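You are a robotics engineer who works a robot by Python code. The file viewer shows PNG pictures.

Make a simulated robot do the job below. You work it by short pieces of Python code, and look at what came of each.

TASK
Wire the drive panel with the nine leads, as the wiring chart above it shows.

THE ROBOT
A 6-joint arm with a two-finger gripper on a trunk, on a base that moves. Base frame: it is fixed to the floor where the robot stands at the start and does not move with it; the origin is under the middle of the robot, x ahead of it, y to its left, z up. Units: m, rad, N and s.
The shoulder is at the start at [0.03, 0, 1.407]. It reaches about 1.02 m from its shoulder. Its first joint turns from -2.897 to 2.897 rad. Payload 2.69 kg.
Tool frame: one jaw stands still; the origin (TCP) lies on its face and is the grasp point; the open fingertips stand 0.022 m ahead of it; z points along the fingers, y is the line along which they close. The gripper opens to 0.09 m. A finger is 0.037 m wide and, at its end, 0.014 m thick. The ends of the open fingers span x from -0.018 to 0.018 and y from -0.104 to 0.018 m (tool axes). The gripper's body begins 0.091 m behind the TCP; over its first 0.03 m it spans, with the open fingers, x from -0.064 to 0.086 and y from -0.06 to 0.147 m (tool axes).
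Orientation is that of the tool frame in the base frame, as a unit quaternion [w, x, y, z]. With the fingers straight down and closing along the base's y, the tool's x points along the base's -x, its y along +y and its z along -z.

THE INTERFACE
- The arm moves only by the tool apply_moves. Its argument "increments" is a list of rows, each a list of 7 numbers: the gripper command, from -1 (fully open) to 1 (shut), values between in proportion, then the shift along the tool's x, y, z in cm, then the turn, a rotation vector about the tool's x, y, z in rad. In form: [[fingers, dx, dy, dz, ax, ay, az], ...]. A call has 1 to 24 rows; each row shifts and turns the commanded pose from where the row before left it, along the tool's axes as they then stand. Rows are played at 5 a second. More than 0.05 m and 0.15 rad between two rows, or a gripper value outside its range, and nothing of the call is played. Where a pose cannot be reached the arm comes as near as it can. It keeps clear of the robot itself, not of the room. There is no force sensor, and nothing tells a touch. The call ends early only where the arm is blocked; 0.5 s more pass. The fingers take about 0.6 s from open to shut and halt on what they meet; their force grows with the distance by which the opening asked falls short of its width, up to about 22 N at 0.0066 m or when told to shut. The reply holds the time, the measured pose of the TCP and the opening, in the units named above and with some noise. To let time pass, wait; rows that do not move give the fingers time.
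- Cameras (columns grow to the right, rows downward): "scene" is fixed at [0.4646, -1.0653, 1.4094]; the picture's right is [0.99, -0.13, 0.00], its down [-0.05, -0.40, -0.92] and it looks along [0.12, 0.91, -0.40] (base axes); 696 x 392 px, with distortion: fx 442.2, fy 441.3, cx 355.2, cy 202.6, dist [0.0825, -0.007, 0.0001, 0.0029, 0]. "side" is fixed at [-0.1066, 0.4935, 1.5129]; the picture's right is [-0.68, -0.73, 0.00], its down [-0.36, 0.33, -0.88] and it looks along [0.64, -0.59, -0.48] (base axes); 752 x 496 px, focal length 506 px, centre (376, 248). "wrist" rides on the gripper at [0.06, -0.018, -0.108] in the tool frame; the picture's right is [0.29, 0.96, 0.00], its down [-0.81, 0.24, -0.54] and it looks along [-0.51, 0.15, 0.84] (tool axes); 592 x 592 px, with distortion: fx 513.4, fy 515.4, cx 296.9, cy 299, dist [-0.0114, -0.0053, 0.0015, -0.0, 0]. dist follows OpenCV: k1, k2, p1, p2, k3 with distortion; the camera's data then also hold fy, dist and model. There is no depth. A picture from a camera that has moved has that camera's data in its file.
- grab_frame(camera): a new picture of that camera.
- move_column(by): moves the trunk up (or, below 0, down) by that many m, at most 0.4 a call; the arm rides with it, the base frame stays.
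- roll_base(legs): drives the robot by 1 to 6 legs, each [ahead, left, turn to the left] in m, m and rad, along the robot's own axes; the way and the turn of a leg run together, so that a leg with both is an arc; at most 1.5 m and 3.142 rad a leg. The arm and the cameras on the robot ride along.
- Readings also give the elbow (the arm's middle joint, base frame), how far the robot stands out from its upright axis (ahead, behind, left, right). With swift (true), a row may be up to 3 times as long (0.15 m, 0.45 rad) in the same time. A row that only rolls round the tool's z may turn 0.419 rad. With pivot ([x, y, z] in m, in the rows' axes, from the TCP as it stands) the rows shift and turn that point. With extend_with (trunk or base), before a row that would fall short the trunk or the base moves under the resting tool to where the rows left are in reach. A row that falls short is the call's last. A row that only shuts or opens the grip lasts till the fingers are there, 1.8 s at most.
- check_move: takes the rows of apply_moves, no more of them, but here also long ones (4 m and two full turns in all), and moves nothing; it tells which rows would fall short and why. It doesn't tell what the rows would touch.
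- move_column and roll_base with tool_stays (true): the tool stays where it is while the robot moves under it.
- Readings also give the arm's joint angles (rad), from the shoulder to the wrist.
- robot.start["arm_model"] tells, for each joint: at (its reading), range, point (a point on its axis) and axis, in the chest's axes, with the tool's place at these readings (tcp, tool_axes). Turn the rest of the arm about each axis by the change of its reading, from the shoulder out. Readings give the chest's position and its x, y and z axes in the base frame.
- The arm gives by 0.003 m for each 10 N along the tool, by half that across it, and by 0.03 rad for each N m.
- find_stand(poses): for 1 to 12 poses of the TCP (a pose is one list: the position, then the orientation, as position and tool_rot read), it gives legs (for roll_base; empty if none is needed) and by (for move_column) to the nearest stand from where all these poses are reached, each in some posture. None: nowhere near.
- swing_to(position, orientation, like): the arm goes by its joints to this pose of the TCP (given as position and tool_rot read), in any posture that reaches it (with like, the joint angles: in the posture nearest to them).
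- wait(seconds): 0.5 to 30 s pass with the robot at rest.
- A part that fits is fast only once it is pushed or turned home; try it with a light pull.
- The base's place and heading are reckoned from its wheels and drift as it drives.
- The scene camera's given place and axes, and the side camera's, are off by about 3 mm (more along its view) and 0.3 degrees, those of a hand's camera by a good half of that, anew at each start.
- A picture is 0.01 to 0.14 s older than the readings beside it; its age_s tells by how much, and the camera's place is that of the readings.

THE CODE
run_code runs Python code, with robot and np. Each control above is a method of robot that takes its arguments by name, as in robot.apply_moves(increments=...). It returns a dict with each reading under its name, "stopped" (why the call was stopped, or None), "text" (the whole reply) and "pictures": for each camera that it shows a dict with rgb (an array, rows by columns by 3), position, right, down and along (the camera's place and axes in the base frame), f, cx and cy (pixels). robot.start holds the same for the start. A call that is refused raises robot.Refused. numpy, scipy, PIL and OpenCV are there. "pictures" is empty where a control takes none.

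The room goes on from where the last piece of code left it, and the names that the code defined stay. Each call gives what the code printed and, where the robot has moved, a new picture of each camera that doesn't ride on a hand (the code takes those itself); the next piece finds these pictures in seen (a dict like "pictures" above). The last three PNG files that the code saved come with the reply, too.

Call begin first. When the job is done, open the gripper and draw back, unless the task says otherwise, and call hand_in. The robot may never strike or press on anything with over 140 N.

Request:
begin()

```text
The code runs in /workdir/runs/start0.
clock: 0.0
position: [0.2654, -0.3961, 1.2159]
tool_rot: [0.0, 0.001, 1.0, 0.001]
opening: 0.0898
joint angles: [1.035, 0.476, 0.0, 2.096, 0.002, 0.567, -1.038]
elbow: [0.1438, -0.1884, 1.7539]
trunk travel left (down, up): [-0.476, 0.064]
robot x, y, heading: [-0.0004, -0.0013, -0.002]
stands out: [0.352, 0.27, 0.27, 0.503]
chest position: [0.0015, -0.0022, 1.4062]
chest axes: [[1.0, 0.0, -0.0016], [0.0, 1.0, 0.0021], [0.0016, -0.0021, 1.0]]
at 0 s; pictures: scene, side
```

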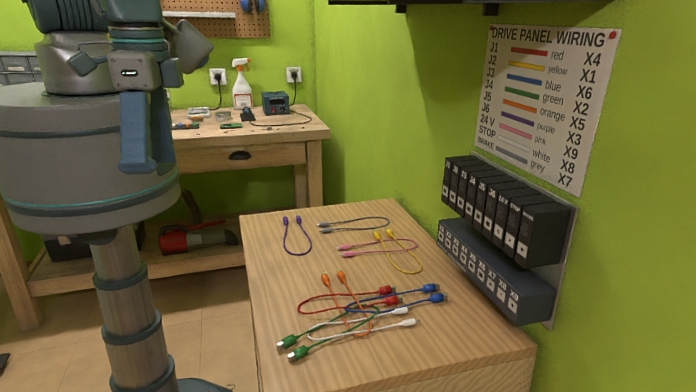

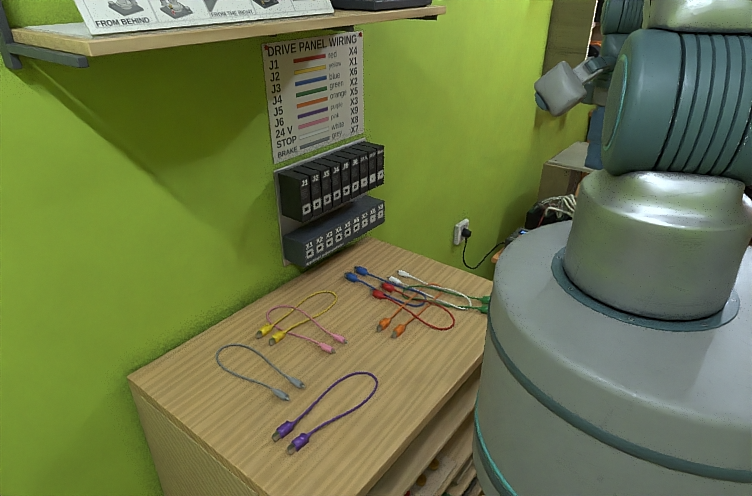

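```python
import time, cv2, json
from PIL import Image
s=robot.start
for k,v in s.items():
    if k!='pictures': print(k, v)
for k,p in s['pictures'].items():
    print(k,{a:b for a,b in p.items() if a!='rgb'})
im=s['pictures']['scene']['rgb']
Image.fromarray(im[10:340,410:640]).resize((230*4,330*4),Image.LANCZOS).save('a.png')
Image.fromarray(im[190:380,240:480]).resize((240*5,190*5),Image.LANCZOS).save('b.png')
im=s['pictures']['side']['rgb']
Image.fromarray(im[240:470,200:500]).resize((300*4,230*4),Image.LANCZOS).save('c.png')
```

```text
stopped None
text clock: 0.0
position: [0.2654, -0.3961, 1.2159]
tool_rot: [0.0, 0.001, 1.0, 0.001]
opening: 0.0898
joint angles: [1.035, 0.476, 0.0, 2.096, 0.002, 0.567, -1.038]
elbow: [0.1438, -0.1884, 1.7539]
trunk travel left (down, up): [-0.476, 0.064]
robot x, y, heading: [-0.0004, -0.0013, -0.002]
stands out: [0.352, 0.27, 0.27, 0.503]
chest position: [0.0015, -0.0022, 1.4062]
chest axes: [[1.0, 0.0, -0.0016], [0.0, 1.0, 0.0021], [0.0016, -0.0021, 1.0]]
clock 0.0
position [0.2654, -0.3961, 1.2159]
tool_rot [0.0, 0.001, 1.0, 0.001]
opening 0.0898
joint angles [1.035, 0.476, 0.0, 2.096, 0.002, 0.567, -1.038]
elbow [0.1438, -0.1884, 1.7539]
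trunk travel left (down, up) [-0.476, 0.064]
robot x, y, heading [-0.0004, -0.0013, -0.002]
stands out [0.352, 0.27, 0.27, 0.503]
chest position [0.0015, -0.0022, 1.4062]
chest axes [[1.0, 0.0, -0.0016], [0.0, 1.0, 0.0021], [0.0016, -0.0021, 1.0]]
arm_model {'at': [1.03585, 0.47682, 0.0, 2.09544, 0.00227, 0.56741, -1.03777], 'range': [[-2.86234, 2.86234], [-1.46608, 2.05949], [0.0, 0.0], [0.03491, 2.56563], [-2.86234, 2.86234], [-2.00713, 2.00713], [-3.00197, 3.00197]], 'point': [[0.028, 0.0026, -0.1724], [0.0277, 0.003, 0.0007], [0.056, -0.0448, 0.109], [0.1399, -0.1866, 0.3435], [0.19, -0.271, 0.2642], [0.2603, -0.3895, 0.0501], [0.2606, -0.3898, -0.0199]], 'axis': [[0.0016, -0.0021, -1.0], [0.8603, 0.5098, 0.0003], [0.0, 0.0, 0.0], [0.8603, 0.5098, 0.0003], [0.2762, -0.4656, -0.8408], [0.8613, 0.5081, 0.0016], [0.0038, -0.0032, -1.0]], 'slides': [False, False, False, False, False, False, False], 'tcp': [0.2612, -0.3903, -0.1879], 'tool_axes': [[-1.0, 0.0, -0.0038], [0.0001, 1.0, -0.0032], [0.0038, -0.0032, -1.0]]}
scene {'position': array([ 0.4646, -1.0653,  1.4094]), 'right': array([ 0.9911, -0.1331,  0.    ]), 'down': array([-0.0532, -0.396 , -0.9167]), 'along': array([ 0.122 ,  0.9085, -0.3996]), 'f': 442.2, 'cx': 355.2, 'cy': 202.6, 'fy': 441.3, 'dist': array([ 0.0825, -0.007 ,  0.0001,  0.0029,  0.    ]), 'model': 'radial', 'age_s': 0.036}
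wrist {'position': array([ 0.2052, -0.4129,  1.3234]), 'right': array([-0.288 ,  0.9576,  0.0021]), 'down': array([0.8082, 0.2418, 0.5369]), 'along': array([ 0.5137,  0.1564, -0.8437]), 'f': 513.4, 'cx': 296.9, 'cy': 299.0, 'fy': 515.4, 'dist': array([-0.0114, -0.0053,  0.0015, -0.    ,  0.    ]), 'model': 'radial', 'age_s': 0.043}
side {'position': array([-0.1066,  0.4935,  1.5129]), 'right': array([-0.6789, -0.7342,  0.    ]), 'down': array([-0.3554,  0.3286, -0.875 ]), 'along': array([ 0.6425, -0.5941, -0.484 ]), 'f': 505.6, 'cx': 376.0, 'cy': 248.0, 'age_s': 0.024}
at 0 s; pictures: a.png, b.png, c.png
```

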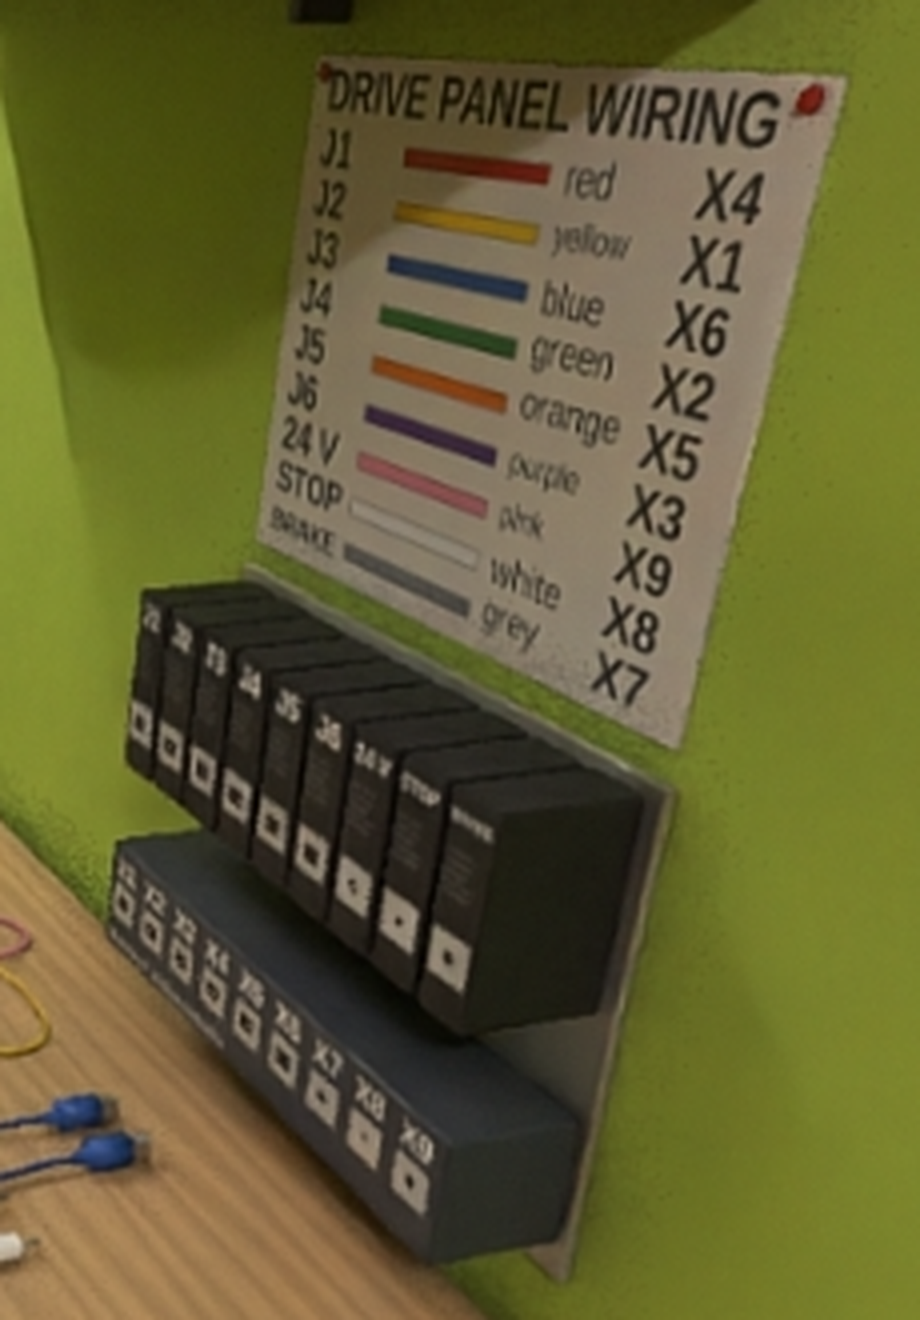

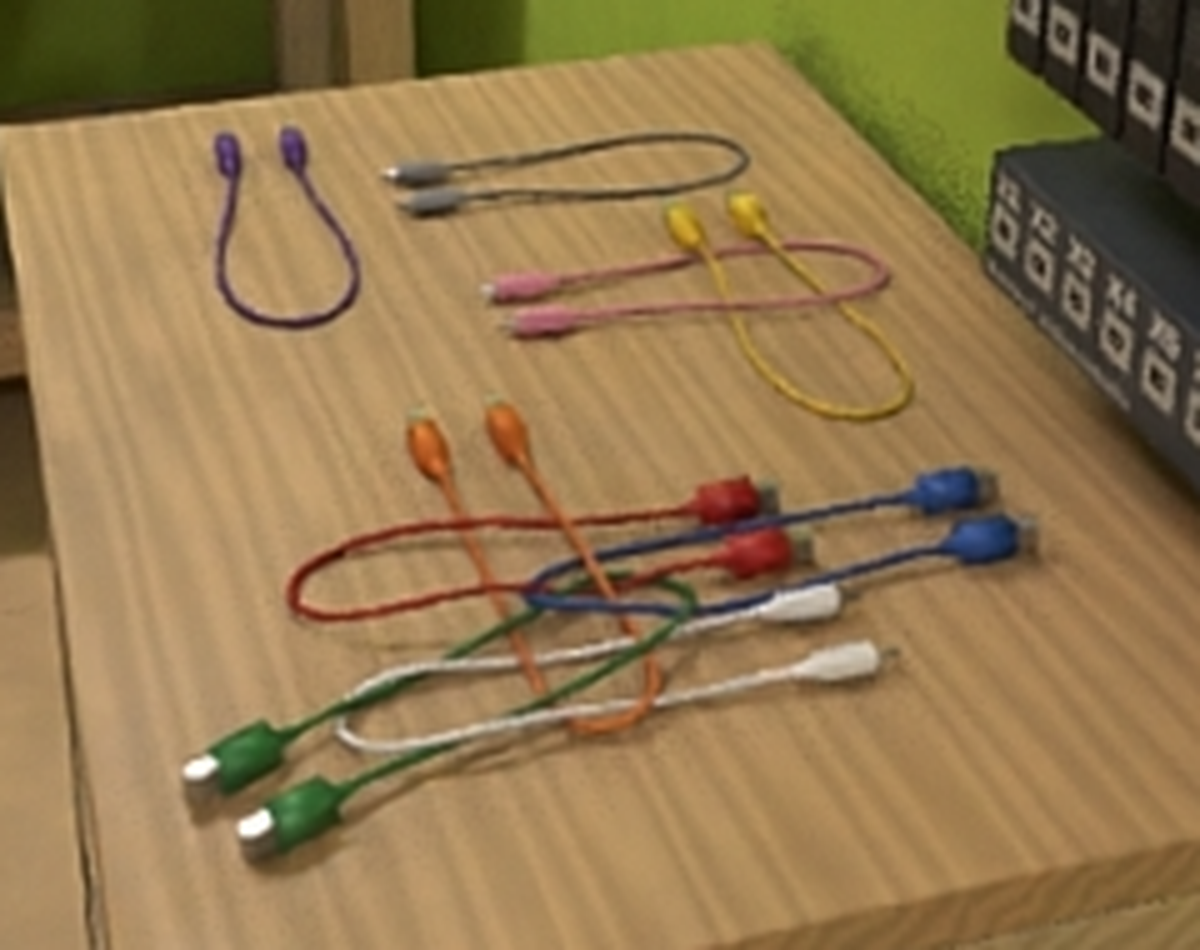

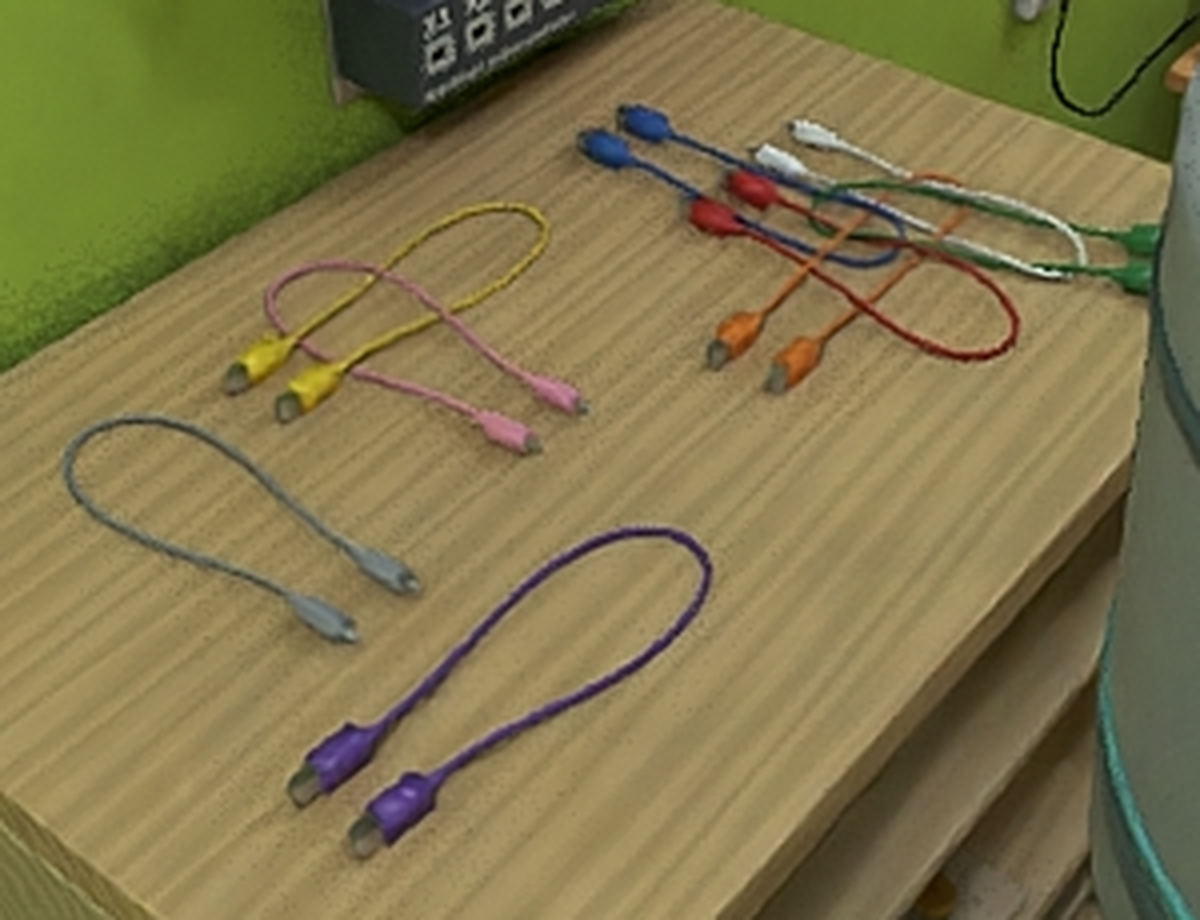

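```python
from scipy.spatial.transform import Rotation as Rot
def Kd(p):
    K=np.array([[p['f'],0,p['cx']],[0,p.get('fy',p['f']),p['cy']],[0,0,1.]])
    return K,np.array(p.get('dist',np.zeros(5)),float)
def camR(p): return np.array([p['right'],p['down'],p['along']],float).T
def ray(p,uv):
    K,d=Kd(p)
    n=cv2.undistortPoints(np.array(uv,float).reshape(-1,1,2),K,d).reshape(-1,2)
    v=np.c_[n,np.ones(len(n))]@camR(p).T
    v/=np.linalg.norm(v,axis=1)[:,None]
    return v[0] if np.ndim(uv)==1 else v
def proj(p,X):
    K,d=Kd(p)
    Xc=(np.array(X,float).reshape(-1,3)-np.array(p['position']))@camR(p)
    uv,_=cv2.projectPoints(Xc,np.zeros(3),np.zeros(3),K,d)
    uv=uv.reshape(-1,2)
    return uv[0] if np.ndim(X)==1 else uv
def tri(obs):
    A=np.zeros((3,3));b=np.zeros(3)
    for p,uv in obs:
        v=ray(p,uv);M=np.eye(3)-np.outer(v,v);A+=M;b+=M@np.array(p['position'])
    X=np.linalg.solve(A,b)
    return X,[float(np.linalg.norm(proj(p,X)-np.array(uv))) for p,uv in obs]
def onplane(p,uv,axis,val):
    v=ray(p,uv);o=np.array(p['position'])
    t=(val-o[axis])/v[...,axis]
    return o+v*np.expand_dims(t,-1)
np.set_printoptions(precision=4,suppress=True,linewidth=160)
P0=robot.start['pictures'];sc=P0['scene'];sd=P0['side']
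def b2(x,y): return (240+x/5-.4,190+y/5-.4)
def c2(x,y): return (200+x/4-.4,240+y/4-.4)
def a2(x,y): return (410+x/4-.4,10+y/4-.4)
for n,u,v in [('purple1',b2(228,155),c2(405,805)),('purple2',b2(293,148),c2(340,755)),('grey1',b2(420,172),c2(325,620)),('grey2',b2(435,202),c2(385,570)),('pink1',b2(522,288),c2(505,430)),('pink2',b2(545,322),c2(555,395)),('yel1',b2(685,228),c2(315,385)),('yel2',b2(748,215),c2(262,360)),('or1',b2(428,447),c2(797,360)),('or2',b2(507,433),c2(738,335)),('red1',b2(728,500),c2(715,215)),('red2',b2(757,553),c2(752,188)),('blue1',b2(947,490),c2(607,148)),('blue2',b2(985,540),c2(645,123)),('wh1',b2(808,603),c2(778,160)),('wh2',b2(845,660),c2(815,135)),('X1',a2(123,905),c2(440,55)),('tabcorner',(395,199),(128,376)),('chartTL',a2(322,55),(262,43)),('chartTR',a2(848,75),(362,31)),('J1',a2(140,722),(306.5,209)),('BRAKE',a2(448,957),(380.5,175)),('X9',a2(410,1182),(380.5,215))]:
    print(n,*tri([(sc,u),(sd,v)]))
Image.fromarray(P0['wrist']['rgb']).save('a.png')
Image.fromarray(sd['rgb'][20:280,250:400]).resize((150*5,260*5),Image.LANCZOS).save('b.png')
```

```text
purple1 [0.4143 0.185  0.8115] [0.09309625113668811, 0.18046469333671797]
purple2 [0.4547 0.1903 0.8116] [0.2713139919404143, 0.4935217719861496]
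grey1 [0.5301 0.1494 0.8092] [0.08204823156937757, 0.13136009570217955]
grey2 [0.5371 0.1096 0.809 ] [0.24443017548785664, 0.37776183578602507]
pink1 [0.5785 0.0027 0.8082] [0.8313504966145808, 1.0822310681288998]
pink2 [ 0.5856 -0.036   0.8073] [0.3707444154266818, 0.45581842630466035]
yel1 [0.6788 0.0568 0.8097] [0.38782972991604625, 0.5139820699342312]
yel2 [0.7176 0.0665 0.8101] [0.19921716595911798, 0.2609196806583492]
or1 [ 0.5149 -0.1518  0.8101] [0.5711359720310742, 0.6183449572187073]
or2 [ 0.5541 -0.1438  0.8095] [0.5280609250620758, 0.5679049884821973]
red1 [ 0.65   -0.2152  0.8107] [0.5003919680706033, 0.46518996330605916]
red2 [ 0.6563 -0.254   0.8093] [0.9892235864562225, 0.8739202483173997]
blue1 [ 0.7546 -0.2173  0.8095] [0.8346901094627776, 0.7449487563405999]
blue2 [ 0.7611 -0.2562  0.809 ] [1.0783232101507179, 0.9116219729940316]
wh1 [ 0.6708 -0.2908  0.808 ] [0.7952918531225226, 0.660584658807115]
wh2 [ 0.6769 -0.3304  0.8079] [0.570908958536258, 0.44325044168075517]
X1 [ 0.8042 -0.1255  0.8945] [0.39436766595922396, 0.3864450283488274]
tabcorner [0.7945 0.3403 0.7961] [0.26936662476748713, 0.47314054121648264]
chartTL [ 0.8789 -0.0957  1.3768] [0.29962279527675106, 0.28928529426622146]
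chartTR [ 0.9338 -0.4203  1.3748] [0.4409046424826893, 0.23796824763988927]
J1 [ 0.8044 -0.1254  1.0159] [0.06315178961079813, 0.07153601953228066]
BRAKE [ 0.8521 -0.4101  1.0139] [0.18331858747896448, 0.10502714193601224]
X9 [ 0.8514 -0.4102  0.8925] [0.15562402810479153, 0.08903537383793199]
at 0 s; pictures: a.png, b.png
```

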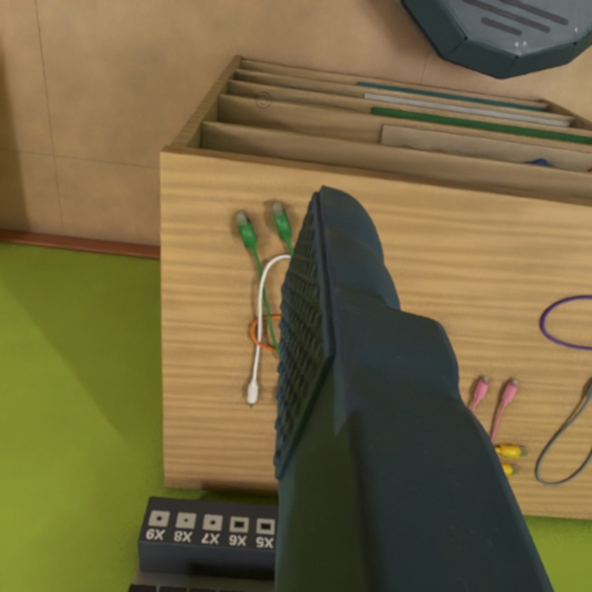

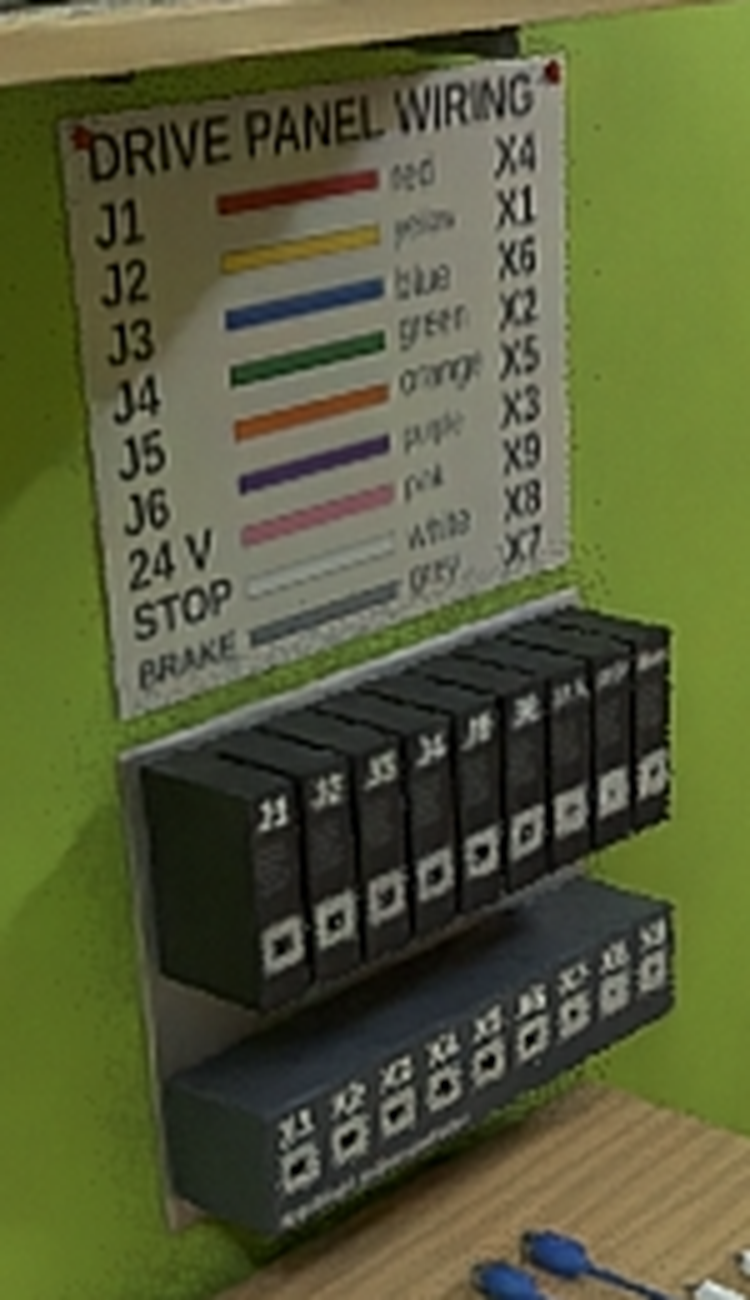

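```python
def q2R(q): return Rot.from_quat([q[1],q[2],q[3],q[0]]).as_matrix()
def R2q(R):
    q=Rot.from_matrix(R).as_quat(); return [float(q[3]),float(q[0]),float(q[1]),float(q[2])]
class S: pass
S.last=robot.start; S.g=-1.0
def upd(r):
    S.last=r; return r
def pose(r=None):
    r=r or S.last
    return np.array(r['position'],float),q2R(r['tool_rot'])
def mkrows(p0,R0,p1,R1,g,step=0.04,astep=0.13,nmin=1):
    d=p1-p0; rv=Rot.from_matrix(R0.T@R1).as_rotvec()
    n=int(max(nmin,np.ceil(np.linalg.norm(d)/step-1e-9),np.ceil(np.linalg.norm(rv)/astep-1e-9)))
    rows=[];R=R0.copy()
    for i in range(n):
        t=R.T@(d/n)*100
        rows.append([float(g),*map(float,t),*map(float,rv/n)])
        R=R@Rot.from_rotvec(rv/n).as_matrix()
    return rows
S.cp,S.cR=pose()
def play(rows,**kw):
    for i in range(0,len(rows),24):
        r=upd(robot.apply_moves(increments=rows[i:i+24],**kw))
        if r['stopped']:
            print('STOPPED',r['stopped']); S.cp,S.cR=pose(); return r
    return r
def goto(p,R=None,g=None,step=0.04,astep=0.13,nmin=1,verbose=True):
    p=np.array(p,float); R=S.cR if R is None else R
    if g is not None: S.g=g
    rows=mkrows(S.cp,S.cR,p,R,S.g,step,astep,nmin)
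    S.cp,S.cR=p.copy(),R.copy()
    r=play(rows)
    pm,Rm=pose()
    if verbose: print('at',pm,'err mm',(pm-p)*1000,'rot err',Rot.from_matrix(R.T@Rm).as_rotvec(),'open',r['opening'],'t',r['clock'])
    return r
def grab(cam='wrist'):
    r=robot.grab_frame(camera=cam)
    p=r['pictures'][cam]
    if 'position' in r: 
        p['tcp']=np.array(r['position']);p['R']=q2R(r['tool_rot']);p['opening']=r.get('opening')
    return p
def save(p,name,box=None,k=1):
    im=p['rgb'] if isinstance(p,dict) else p
    if box is not None:
        x0,y0,x1,y1=[int(v) for v in box]; im=im[max(y0,0):y1,max(x0,0):x1]
    I=Image.fromarray(np.ascontiguousarray(im))
    if k!=1: I=I.resize((int(I.width*k),int(I.height*k)),Image.BICUBIC)
    I.save(name)
r=robot.check_move(increments=mkrows(S.cp,S.cR,np.array([0.55,-0.15,1.05]),S.cR,-1))
print(r['text'])
r=goto([0.55,-0.15,1.05])
print(r['text'], r.keys(), r['pictures'].keys())
w=robot.grab_frame(camera='wrist'); print(w.keys(), w['text'])
save(w['pictures']['wrist'],'a.png',k=1.5)
```

```text
every row is in reach
at [ 0.5494 -0.1479  1.0503] err mm [-0.6  2.1  0.3] rot err [0. 0. 0.] open 0.0898 t 3.5
clock: 3.5
position: [0.5494, -0.1479, 1.0503]
tool_rot: [0.0, 0.001, 1.0, 0.001]
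opening: 0.0898
joint angles: [0.279, 0.93, 0.0, 1.798, 0.005, 0.412, -0.283]
elbow: [0.3637, -0.0958, 1.6175]
joints allow a turn about the tool's z of: [3.316, -2.618]
trunk travel left (down, up): [-0.476, 0.064]
robot x, y, heading: [-0.0004, -0.0013, -0.002]
stands out: [0.637, 0.27, 0.27, 0.27]
chest position: [0.0057, -0.0004, 1.4067]
chest axes: [[1.0, 0.0001, -0.0035], [-0.0001, 1.0, 0.0009], [0.0035, -0.0009, 1.0]] dict_keys(['stopped', 'text', 'clock', 'position', 'tool_rot', 'opening', 'joint angles', 'elbow', "joints allow a turn about the tool's z of", 'trunk travel left (down, up)', 'robot x, y, heading', 'stands out', 'chest position', 'chest axes', 'pictures']) dict_keys([])
dict_keys(['stopped', 'text', 'taken', 'pictures']) taken
at 4 s; pictures: scene, side, a.png
```

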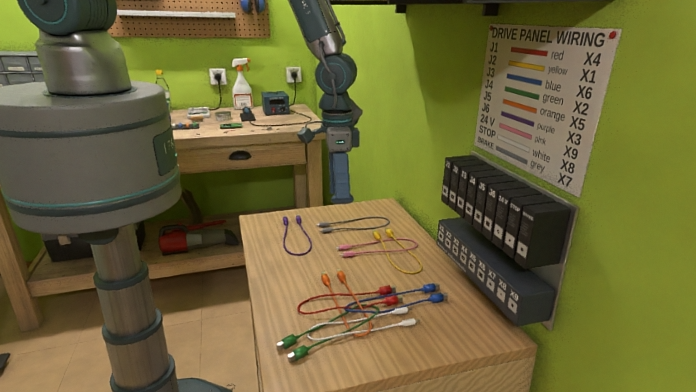

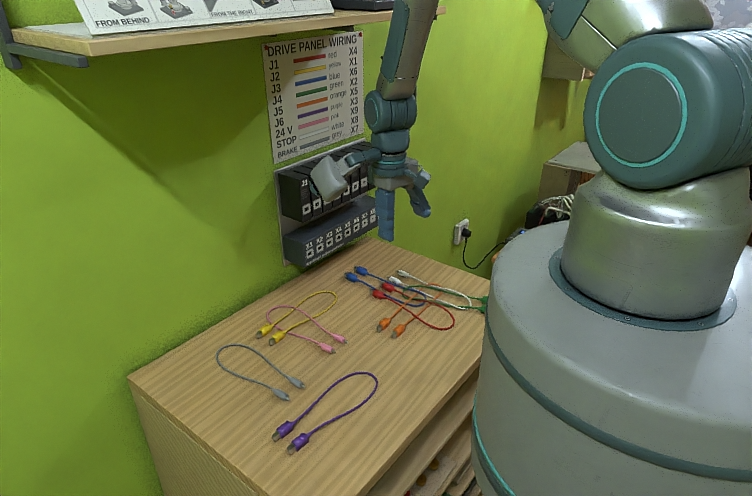

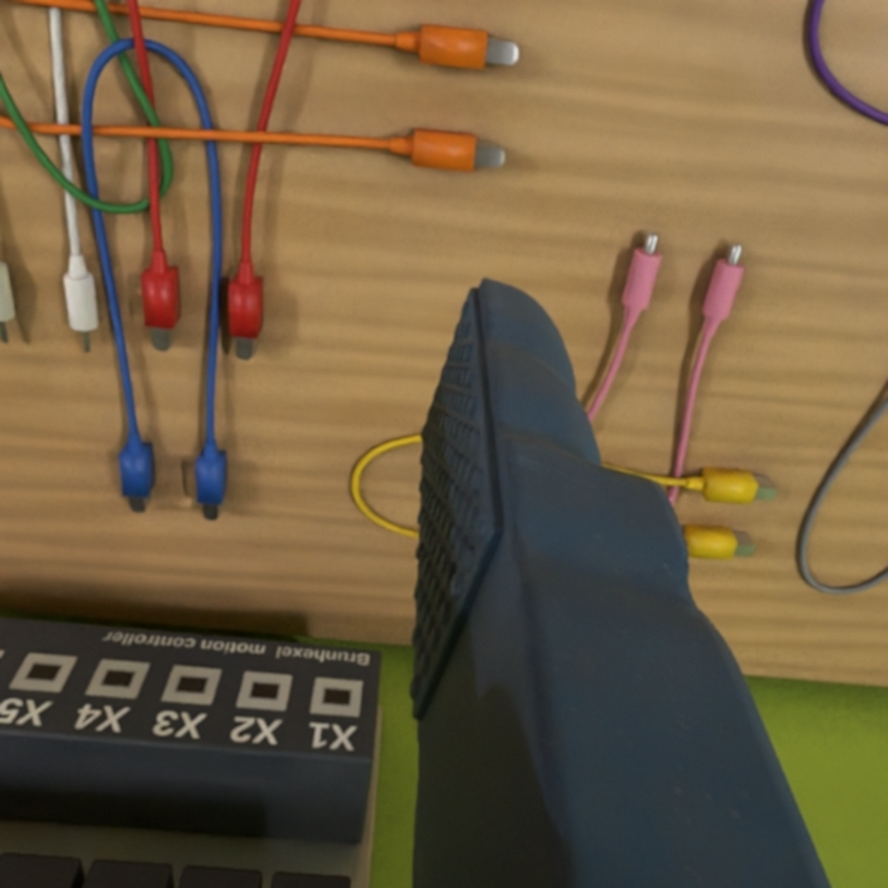

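```python
print(w['text'], {k:v for k,v in w['pictures']['wrist'].items() if k!='rgb'}, w['taken'])
save(seen['side'],'a.png',(295,80,455,250),6)
save(seen['scene'],'b.png',(280,40,390,215),6)
```

```text
taken {'position': array([ 0.4888, -0.1662,  1.1571]), 'right': array([-0.2878,  0.9577,  0.0025]), 'down': array([0.8082, 0.2415, 0.5371]), 'along': array([ 0.5139,  0.1566, -0.8435]), 'f': 513.4, 'cx': 296.9, 'cy': 299.0, 'fy': 515.4, 'dist': array([-0.0114, -0.0053,  0.0015, -0.    ,  0.    ]), 'model': 'radial', 'age_s': 0.034}
at 4 s; pictures: a.png, b.png
```

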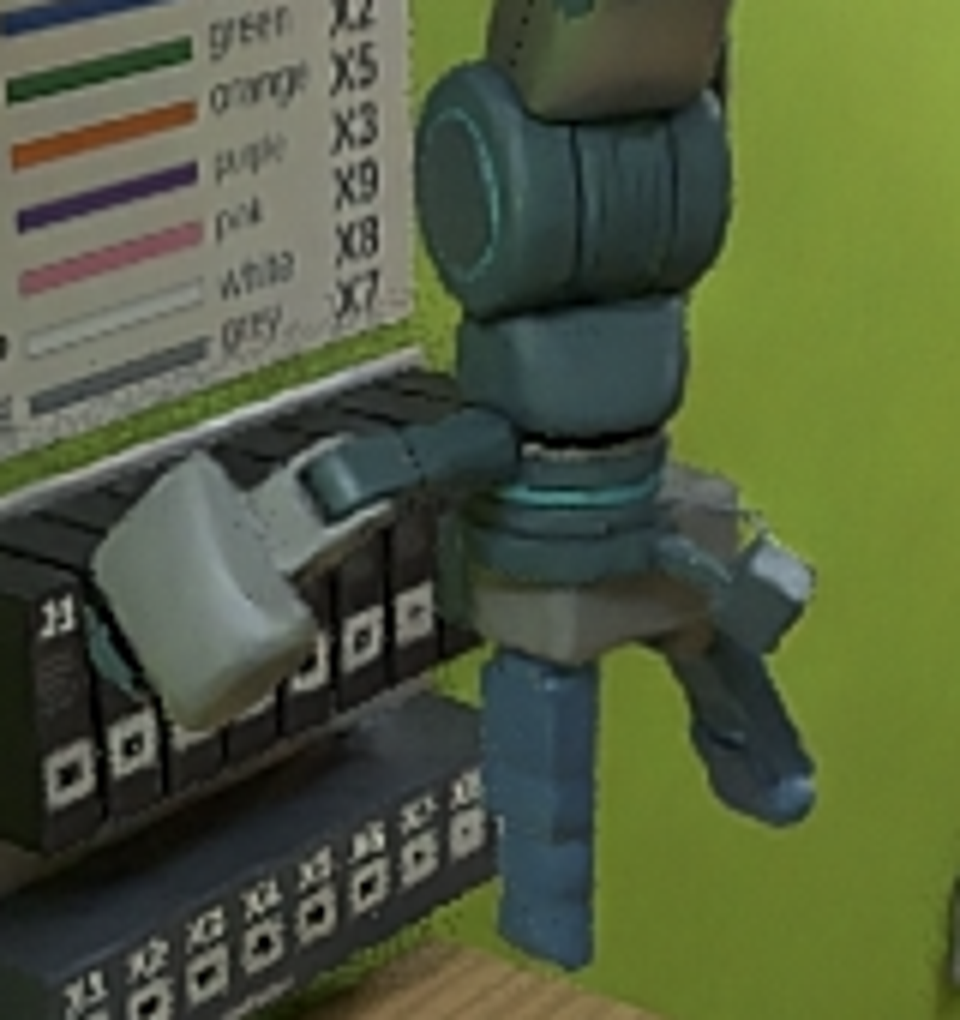

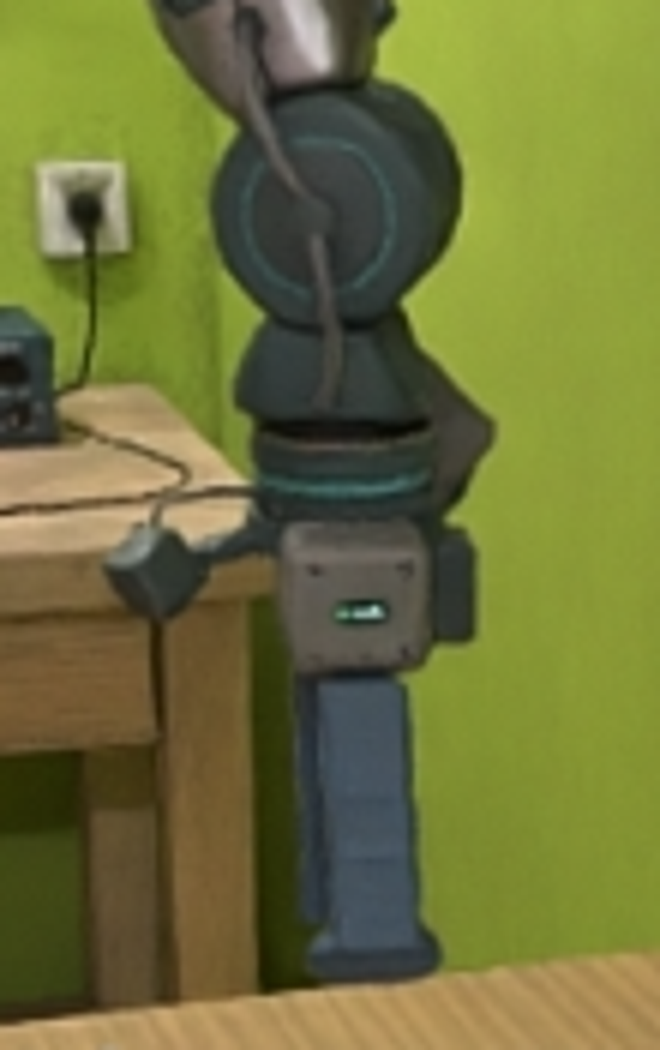

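```python
def grab(cam='wrist'):
    r=robot.grab_frame(camera=cam)
    p=r['pictures'][cam]
    p['tcp'],p['R']=pose(); p['opening']=S.last['opening']
    return p
def gof(o): return float(np.clip(1-2*o/0.09,-1,1))
def grip(o=None,g=None,n=1):
    S.g=gof(o) if g is None else g
    r=play([[S.g,0,0,0,0,0,0]]*n); return r['opening']
Rdown=np.array([[-1,0,0],[0,1,0],[0,0,-1.]])
def Rz(a): return Rot.from_rotvec([0,0,a]).as_matrix()
goto([0.45,-0.60,1.25],Rdown)
goto([0.48,-0.78,1.25],Rz(-np.pi/2-0.13)@Rdown)
print(S.last['text'])
print(grip(0.025,n=2))
A=grab('scene');W=grab()
print(grip(0.0,n=2))
B=grab('scene');W2=grab()
Image.fromarray(np.hstack([A['rgb'][:,200:500],B['rgb'][:,200:500]])).resize((1500,980),Image.BICUBIC).save('a.png')
Image.fromarray(np.hstack([W['rgb'],W2['rgb']])).save('b.png')
```

```text
at [ 0.4503 -0.5993  1.2508] err mm [0.3 0.7 0.8] rot err [0. 0. 0.] open 0.0898 t 7.0
at [ 0.4617 -0.6567  1.2507] err mm [-18.3 123.3   0.7] rot err [ 0.003  -0.0002 -1.1497] open 0.0898 t 8.9
clock: 8.9
position: [0.4617, -0.6567, 1.2507]
tool_rot: [-0.001, 0.272, 0.962, -0.001]
opening: 0.0898
joint angles: [0.991, 1.316, 0.0, 0.302, -0.003, 1.517, -0.44]
elbow: [0.2517, -0.3365, 1.472]
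out of reach, approached as far as the arm can: row 5 (row 5: the arm is stretched; short by 0.007 m and 0.052 rad)
joints allow a turn about the tool's z of: [3.316, -2.443]
trunk travel left (down, up): [-0.476, 0.064]
robot x, y, heading: [-0.0004, -0.0013, -0.002]
stands out: [0.604, 0.27, 0.27, 0.758]
chest position: [0.003, -0.0048, 1.407]
chest axes: [[1.0, 0.0, -0.0027], [0.0, 1.0, 0.0036], [0.0027, -0.0036, 1.0]]
0.0254
0.0
at 12 s; pictures: scene, side, a.png, b.png
```

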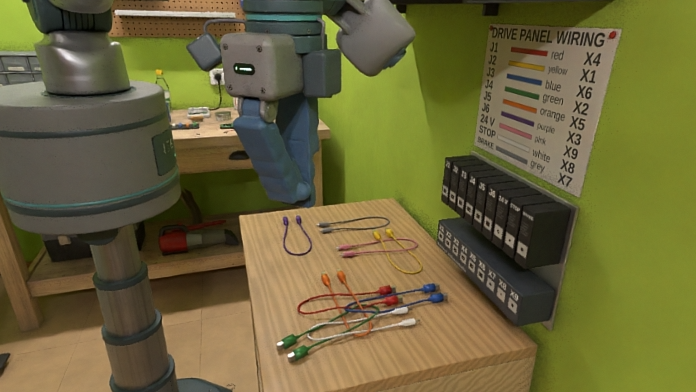

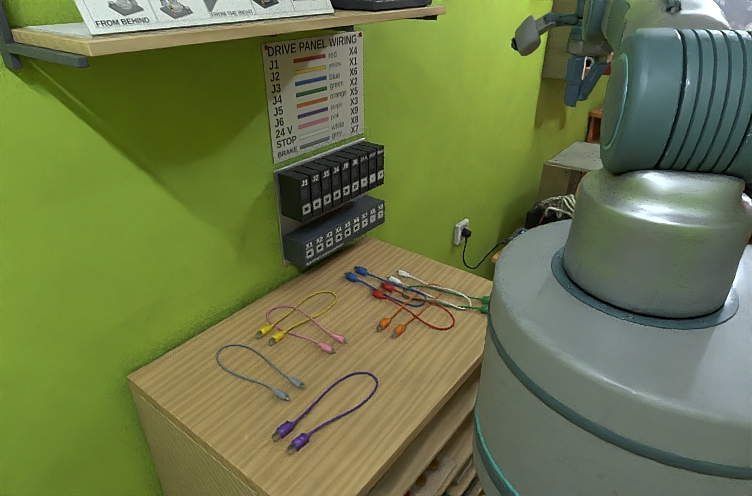

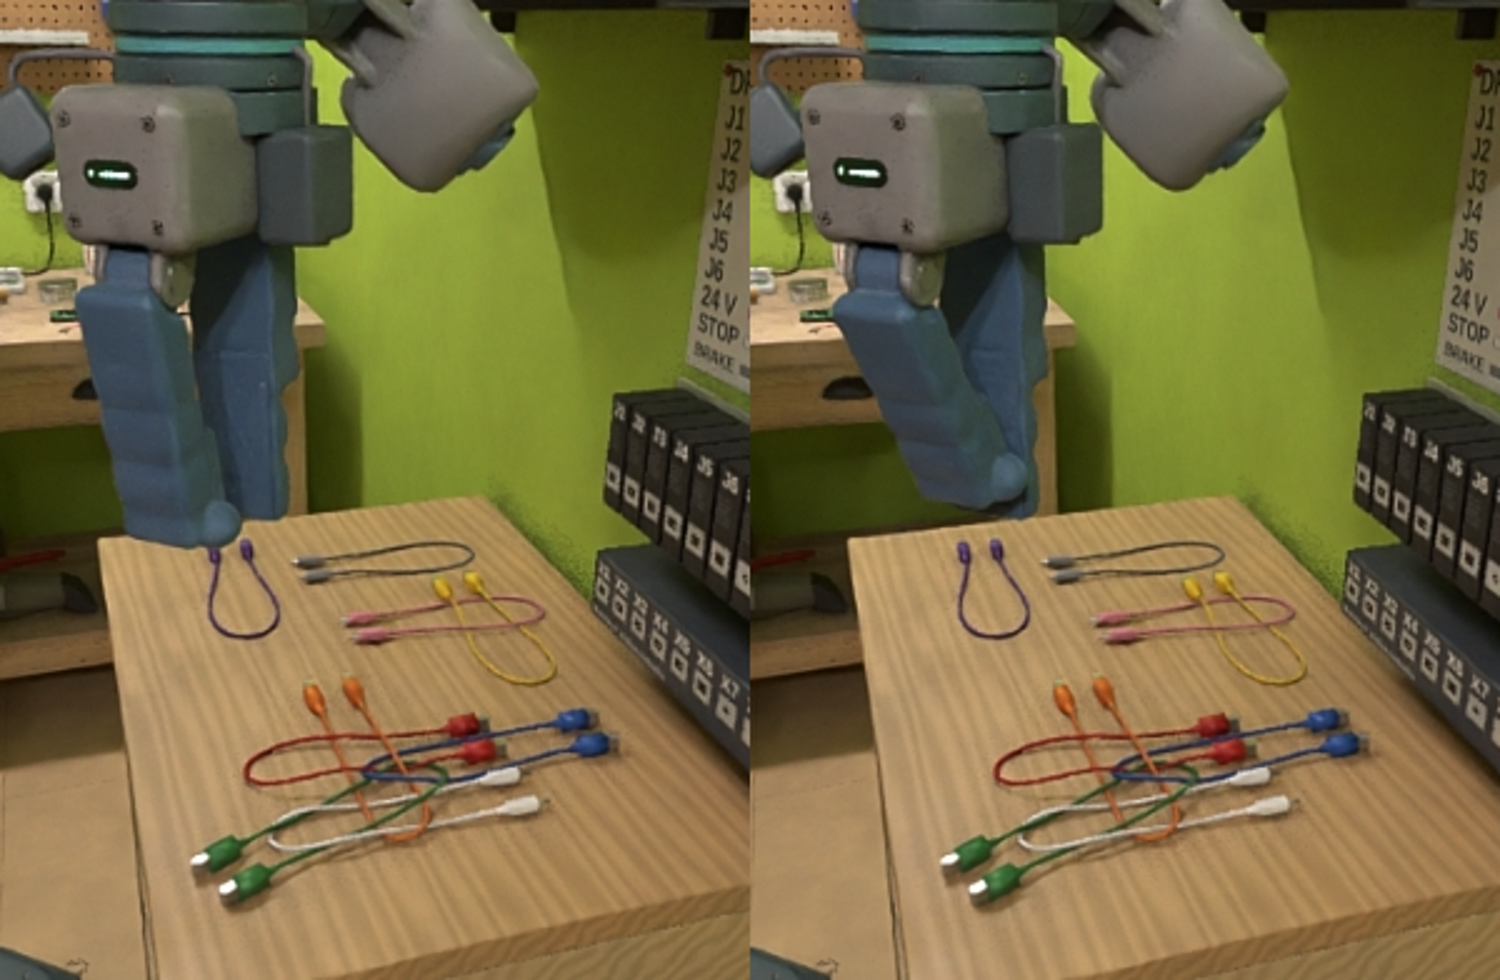

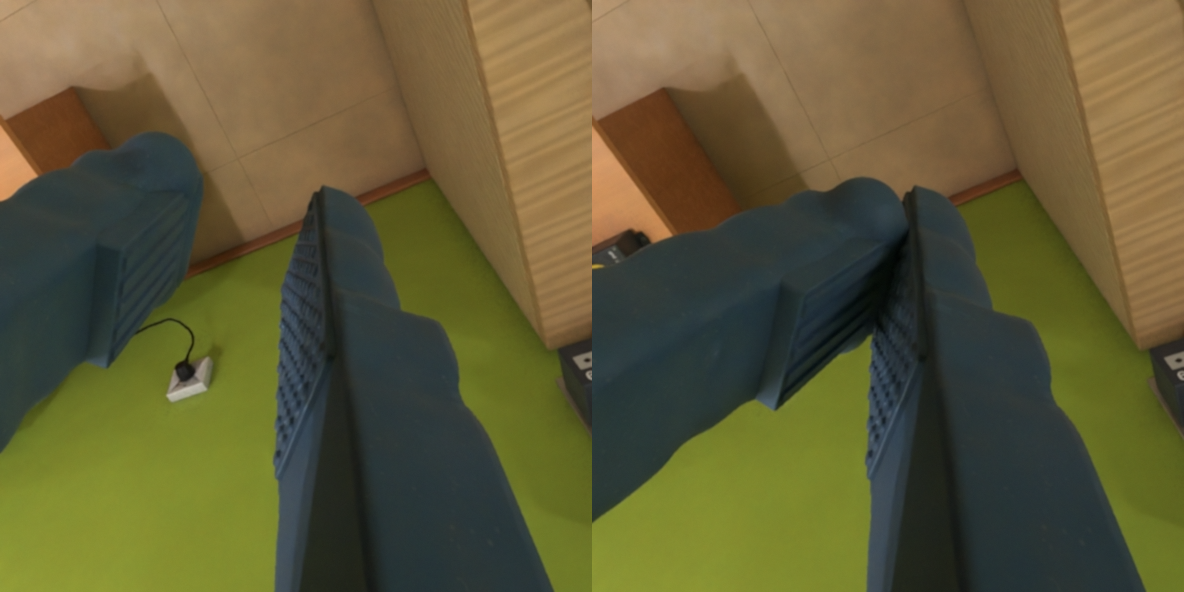

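```python
def play(rows,**kw):
    for i in range(0,len(rows),24):
        r=upd(robot.apply_moves(increments=rows[i:i+24],**kw))
        if r['stopped'] or 'out of reach' in r['text'] or 'short' in r['text']:
            print('STOPPED',r['stopped'],[l for l in r['text'].split('\n') if 'reach' in l or 'short' in l or 'block' in l]); S.cp,S.cR=pose(); S.fail=True; return r
    S.fail=False
    return r
S.cp,S.cR=pose()
goto([0.42,-0.62,1.28],Rz(-np.pi/2+0.1)@Rdown)
ims=[]
for o in [0.0,0.008,0.016,0.03]:
    print(grip(o,n=2)); A=grab('scene'); ims.append(A)
def drawtool(p,tcp,R,box,k):
    x0,y0,x1,y1=box
    im=cv2.resize(p['rgb'][y0:y1,x0:x1],None,fx=k,fy=k,interpolation=cv2.INTER_CUBIC)
    for y in np.arange(-0.06,0.041,0.01):
        for z in np.arange(-0.09,0.031,0.01):
            u=(proj(p,tcp+R@np.array([-0.018,y,z]))-[x0,y0]+.5)*k
            cv2.circle(im,tuple(int(v) for v in u),3 if abs(y)+abs(z)<1e-6 else 1,(255,0,0) if abs(y)<1e-6 or abs(z)<1e-6 else (255,255,0),-1)
    return im
u=proj(A,A['tcp']);box=(int(u[0]-80),max(0,int(u[1]-110)),int(u[0]+50),int(u[1]+35))
Image.fromarray(np.vstack([np.hstack([drawtool(a,a['tcp'],a['R'],box,5) for a in ims[:2]]),np.hstack([drawtool(a,a['tcp'],a['R'],box,5) for a in ims[2:]])])).save('a.png')
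```

```text
at [ 0.4182 -0.6178  1.2809] err mm [-1.8  2.2  0.9] rot err [0.     0.     0.0038] open 0.0 t 13.7
0.0
0.0079
0.0162
0.0299
at 17 s; pictures: scene, side, a.png
```

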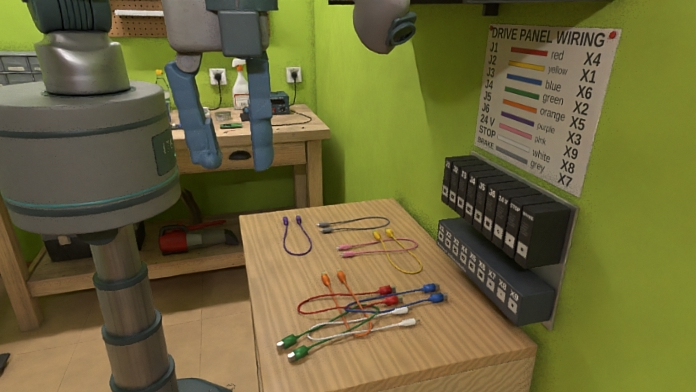

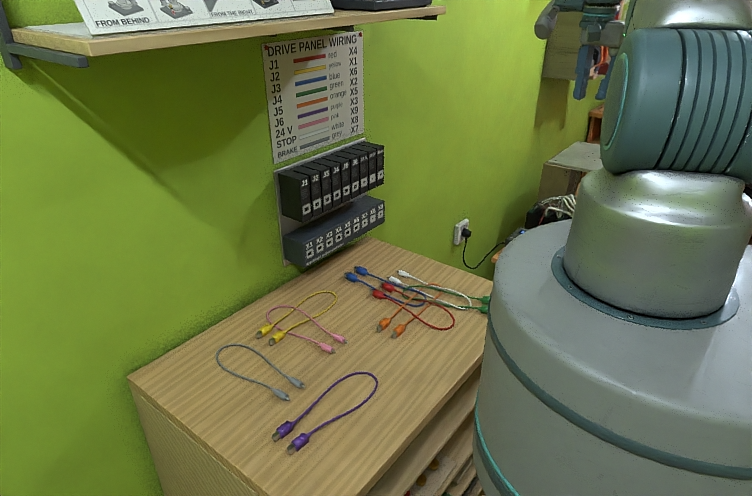

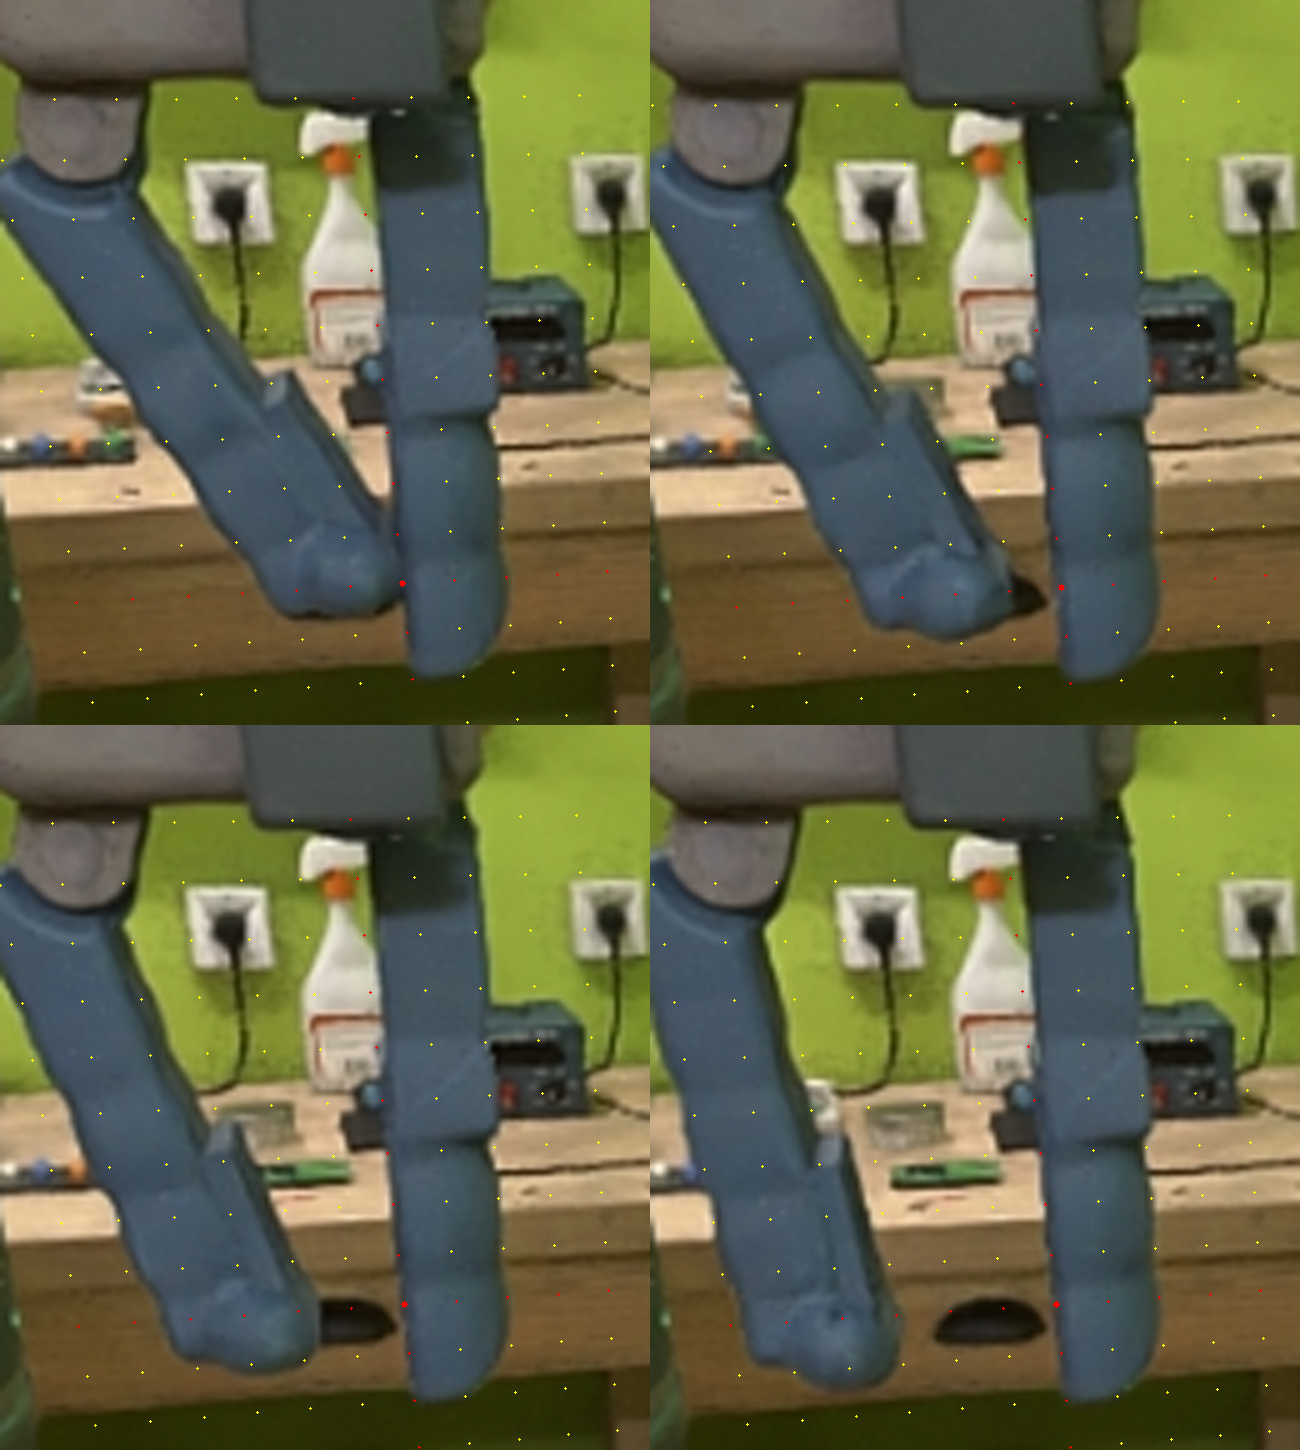

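```python
# camera in tool frame (nominal)
p=P0['wrist'];t0,R0=pose(robot.start)
print(R0.T@(p['position']-t0), R0.T@camR(p))
W=grab(); print(W['R'].T@(W['position']-W['tcp']), W['R'].T@camR(W))
CAMt=np.array([0.06,-0.018,-0.108]); CAMR=W['R'].T@camR(W)
def lookpos(target,R,uv,dist):
    v=np.array([(uv[0]-296.9)/513.4,(uv[1]-299)/515.4,1]);v/=np.linalg.norm(v)
    return np.array(target)-R@(CAMt+CAMR@v*dist)
grip(0.09)
goto([0.45,-0.3,1.1],Rdown)
p=lookpos([0.435,0.19,0.81],Rdown,(297,110),0.18);print(p)
goto(p+[0,0,0.1]);goto(p)
V={}
robot.wait(seconds=0.5)
V['pur1']=grab();save(V['pur1'],'a.png',k=2)
p=lookpos([0.53,0.13,0.81],Rdown,(170,200),0.19);print(p)
goto(p);robot.wait(seconds=0.5)
V['grey1']=grab();save(V['grey1'],'b.png',k=2)
```

```text
[ 0.0602 -0.0167 -0.1075] [[ 0.2899 -0.8077 -0.5134]
 [ 0.957   0.2445  0.1557]
 [-0.0002 -0.5364  0.844 ]]
[ 0.0604 -0.0178 -0.1077] [[ 0.2881 -0.8092 -0.5119]
 [ 0.9576  0.2445  0.1524]
 [ 0.0018 -0.5342  0.8454]]
at [ 0.4506 -0.2958  1.0997] err mm [ 0.6  4.2 -0.3] rot err [0.008 0.006 0.004] open 0.0899 t 21.1
[0.4586 0.1974 0.878 ]
at [0.4607 0.2024 0.9755] err mm [ 2.0576  5.0353 -2.4682] rot err [0.008 0.006 0.006] open 0.0899 t 24.8
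at [0.4567 0.2021 0.8774] err mm [-1.9424  4.7353 -0.5682] rot err [0.002 0.    0.006] open 0.0899 t 25.8
[0.5124 0.1718 0.8738]
at [0.511  0.1754 0.8713] err mm [-1.447   3.6011 -2.5096] rot err [0.    0.002 0.006] open 0.0899 t 27.1
at 28 s; pictures: scene, side, a.png, b.png
```

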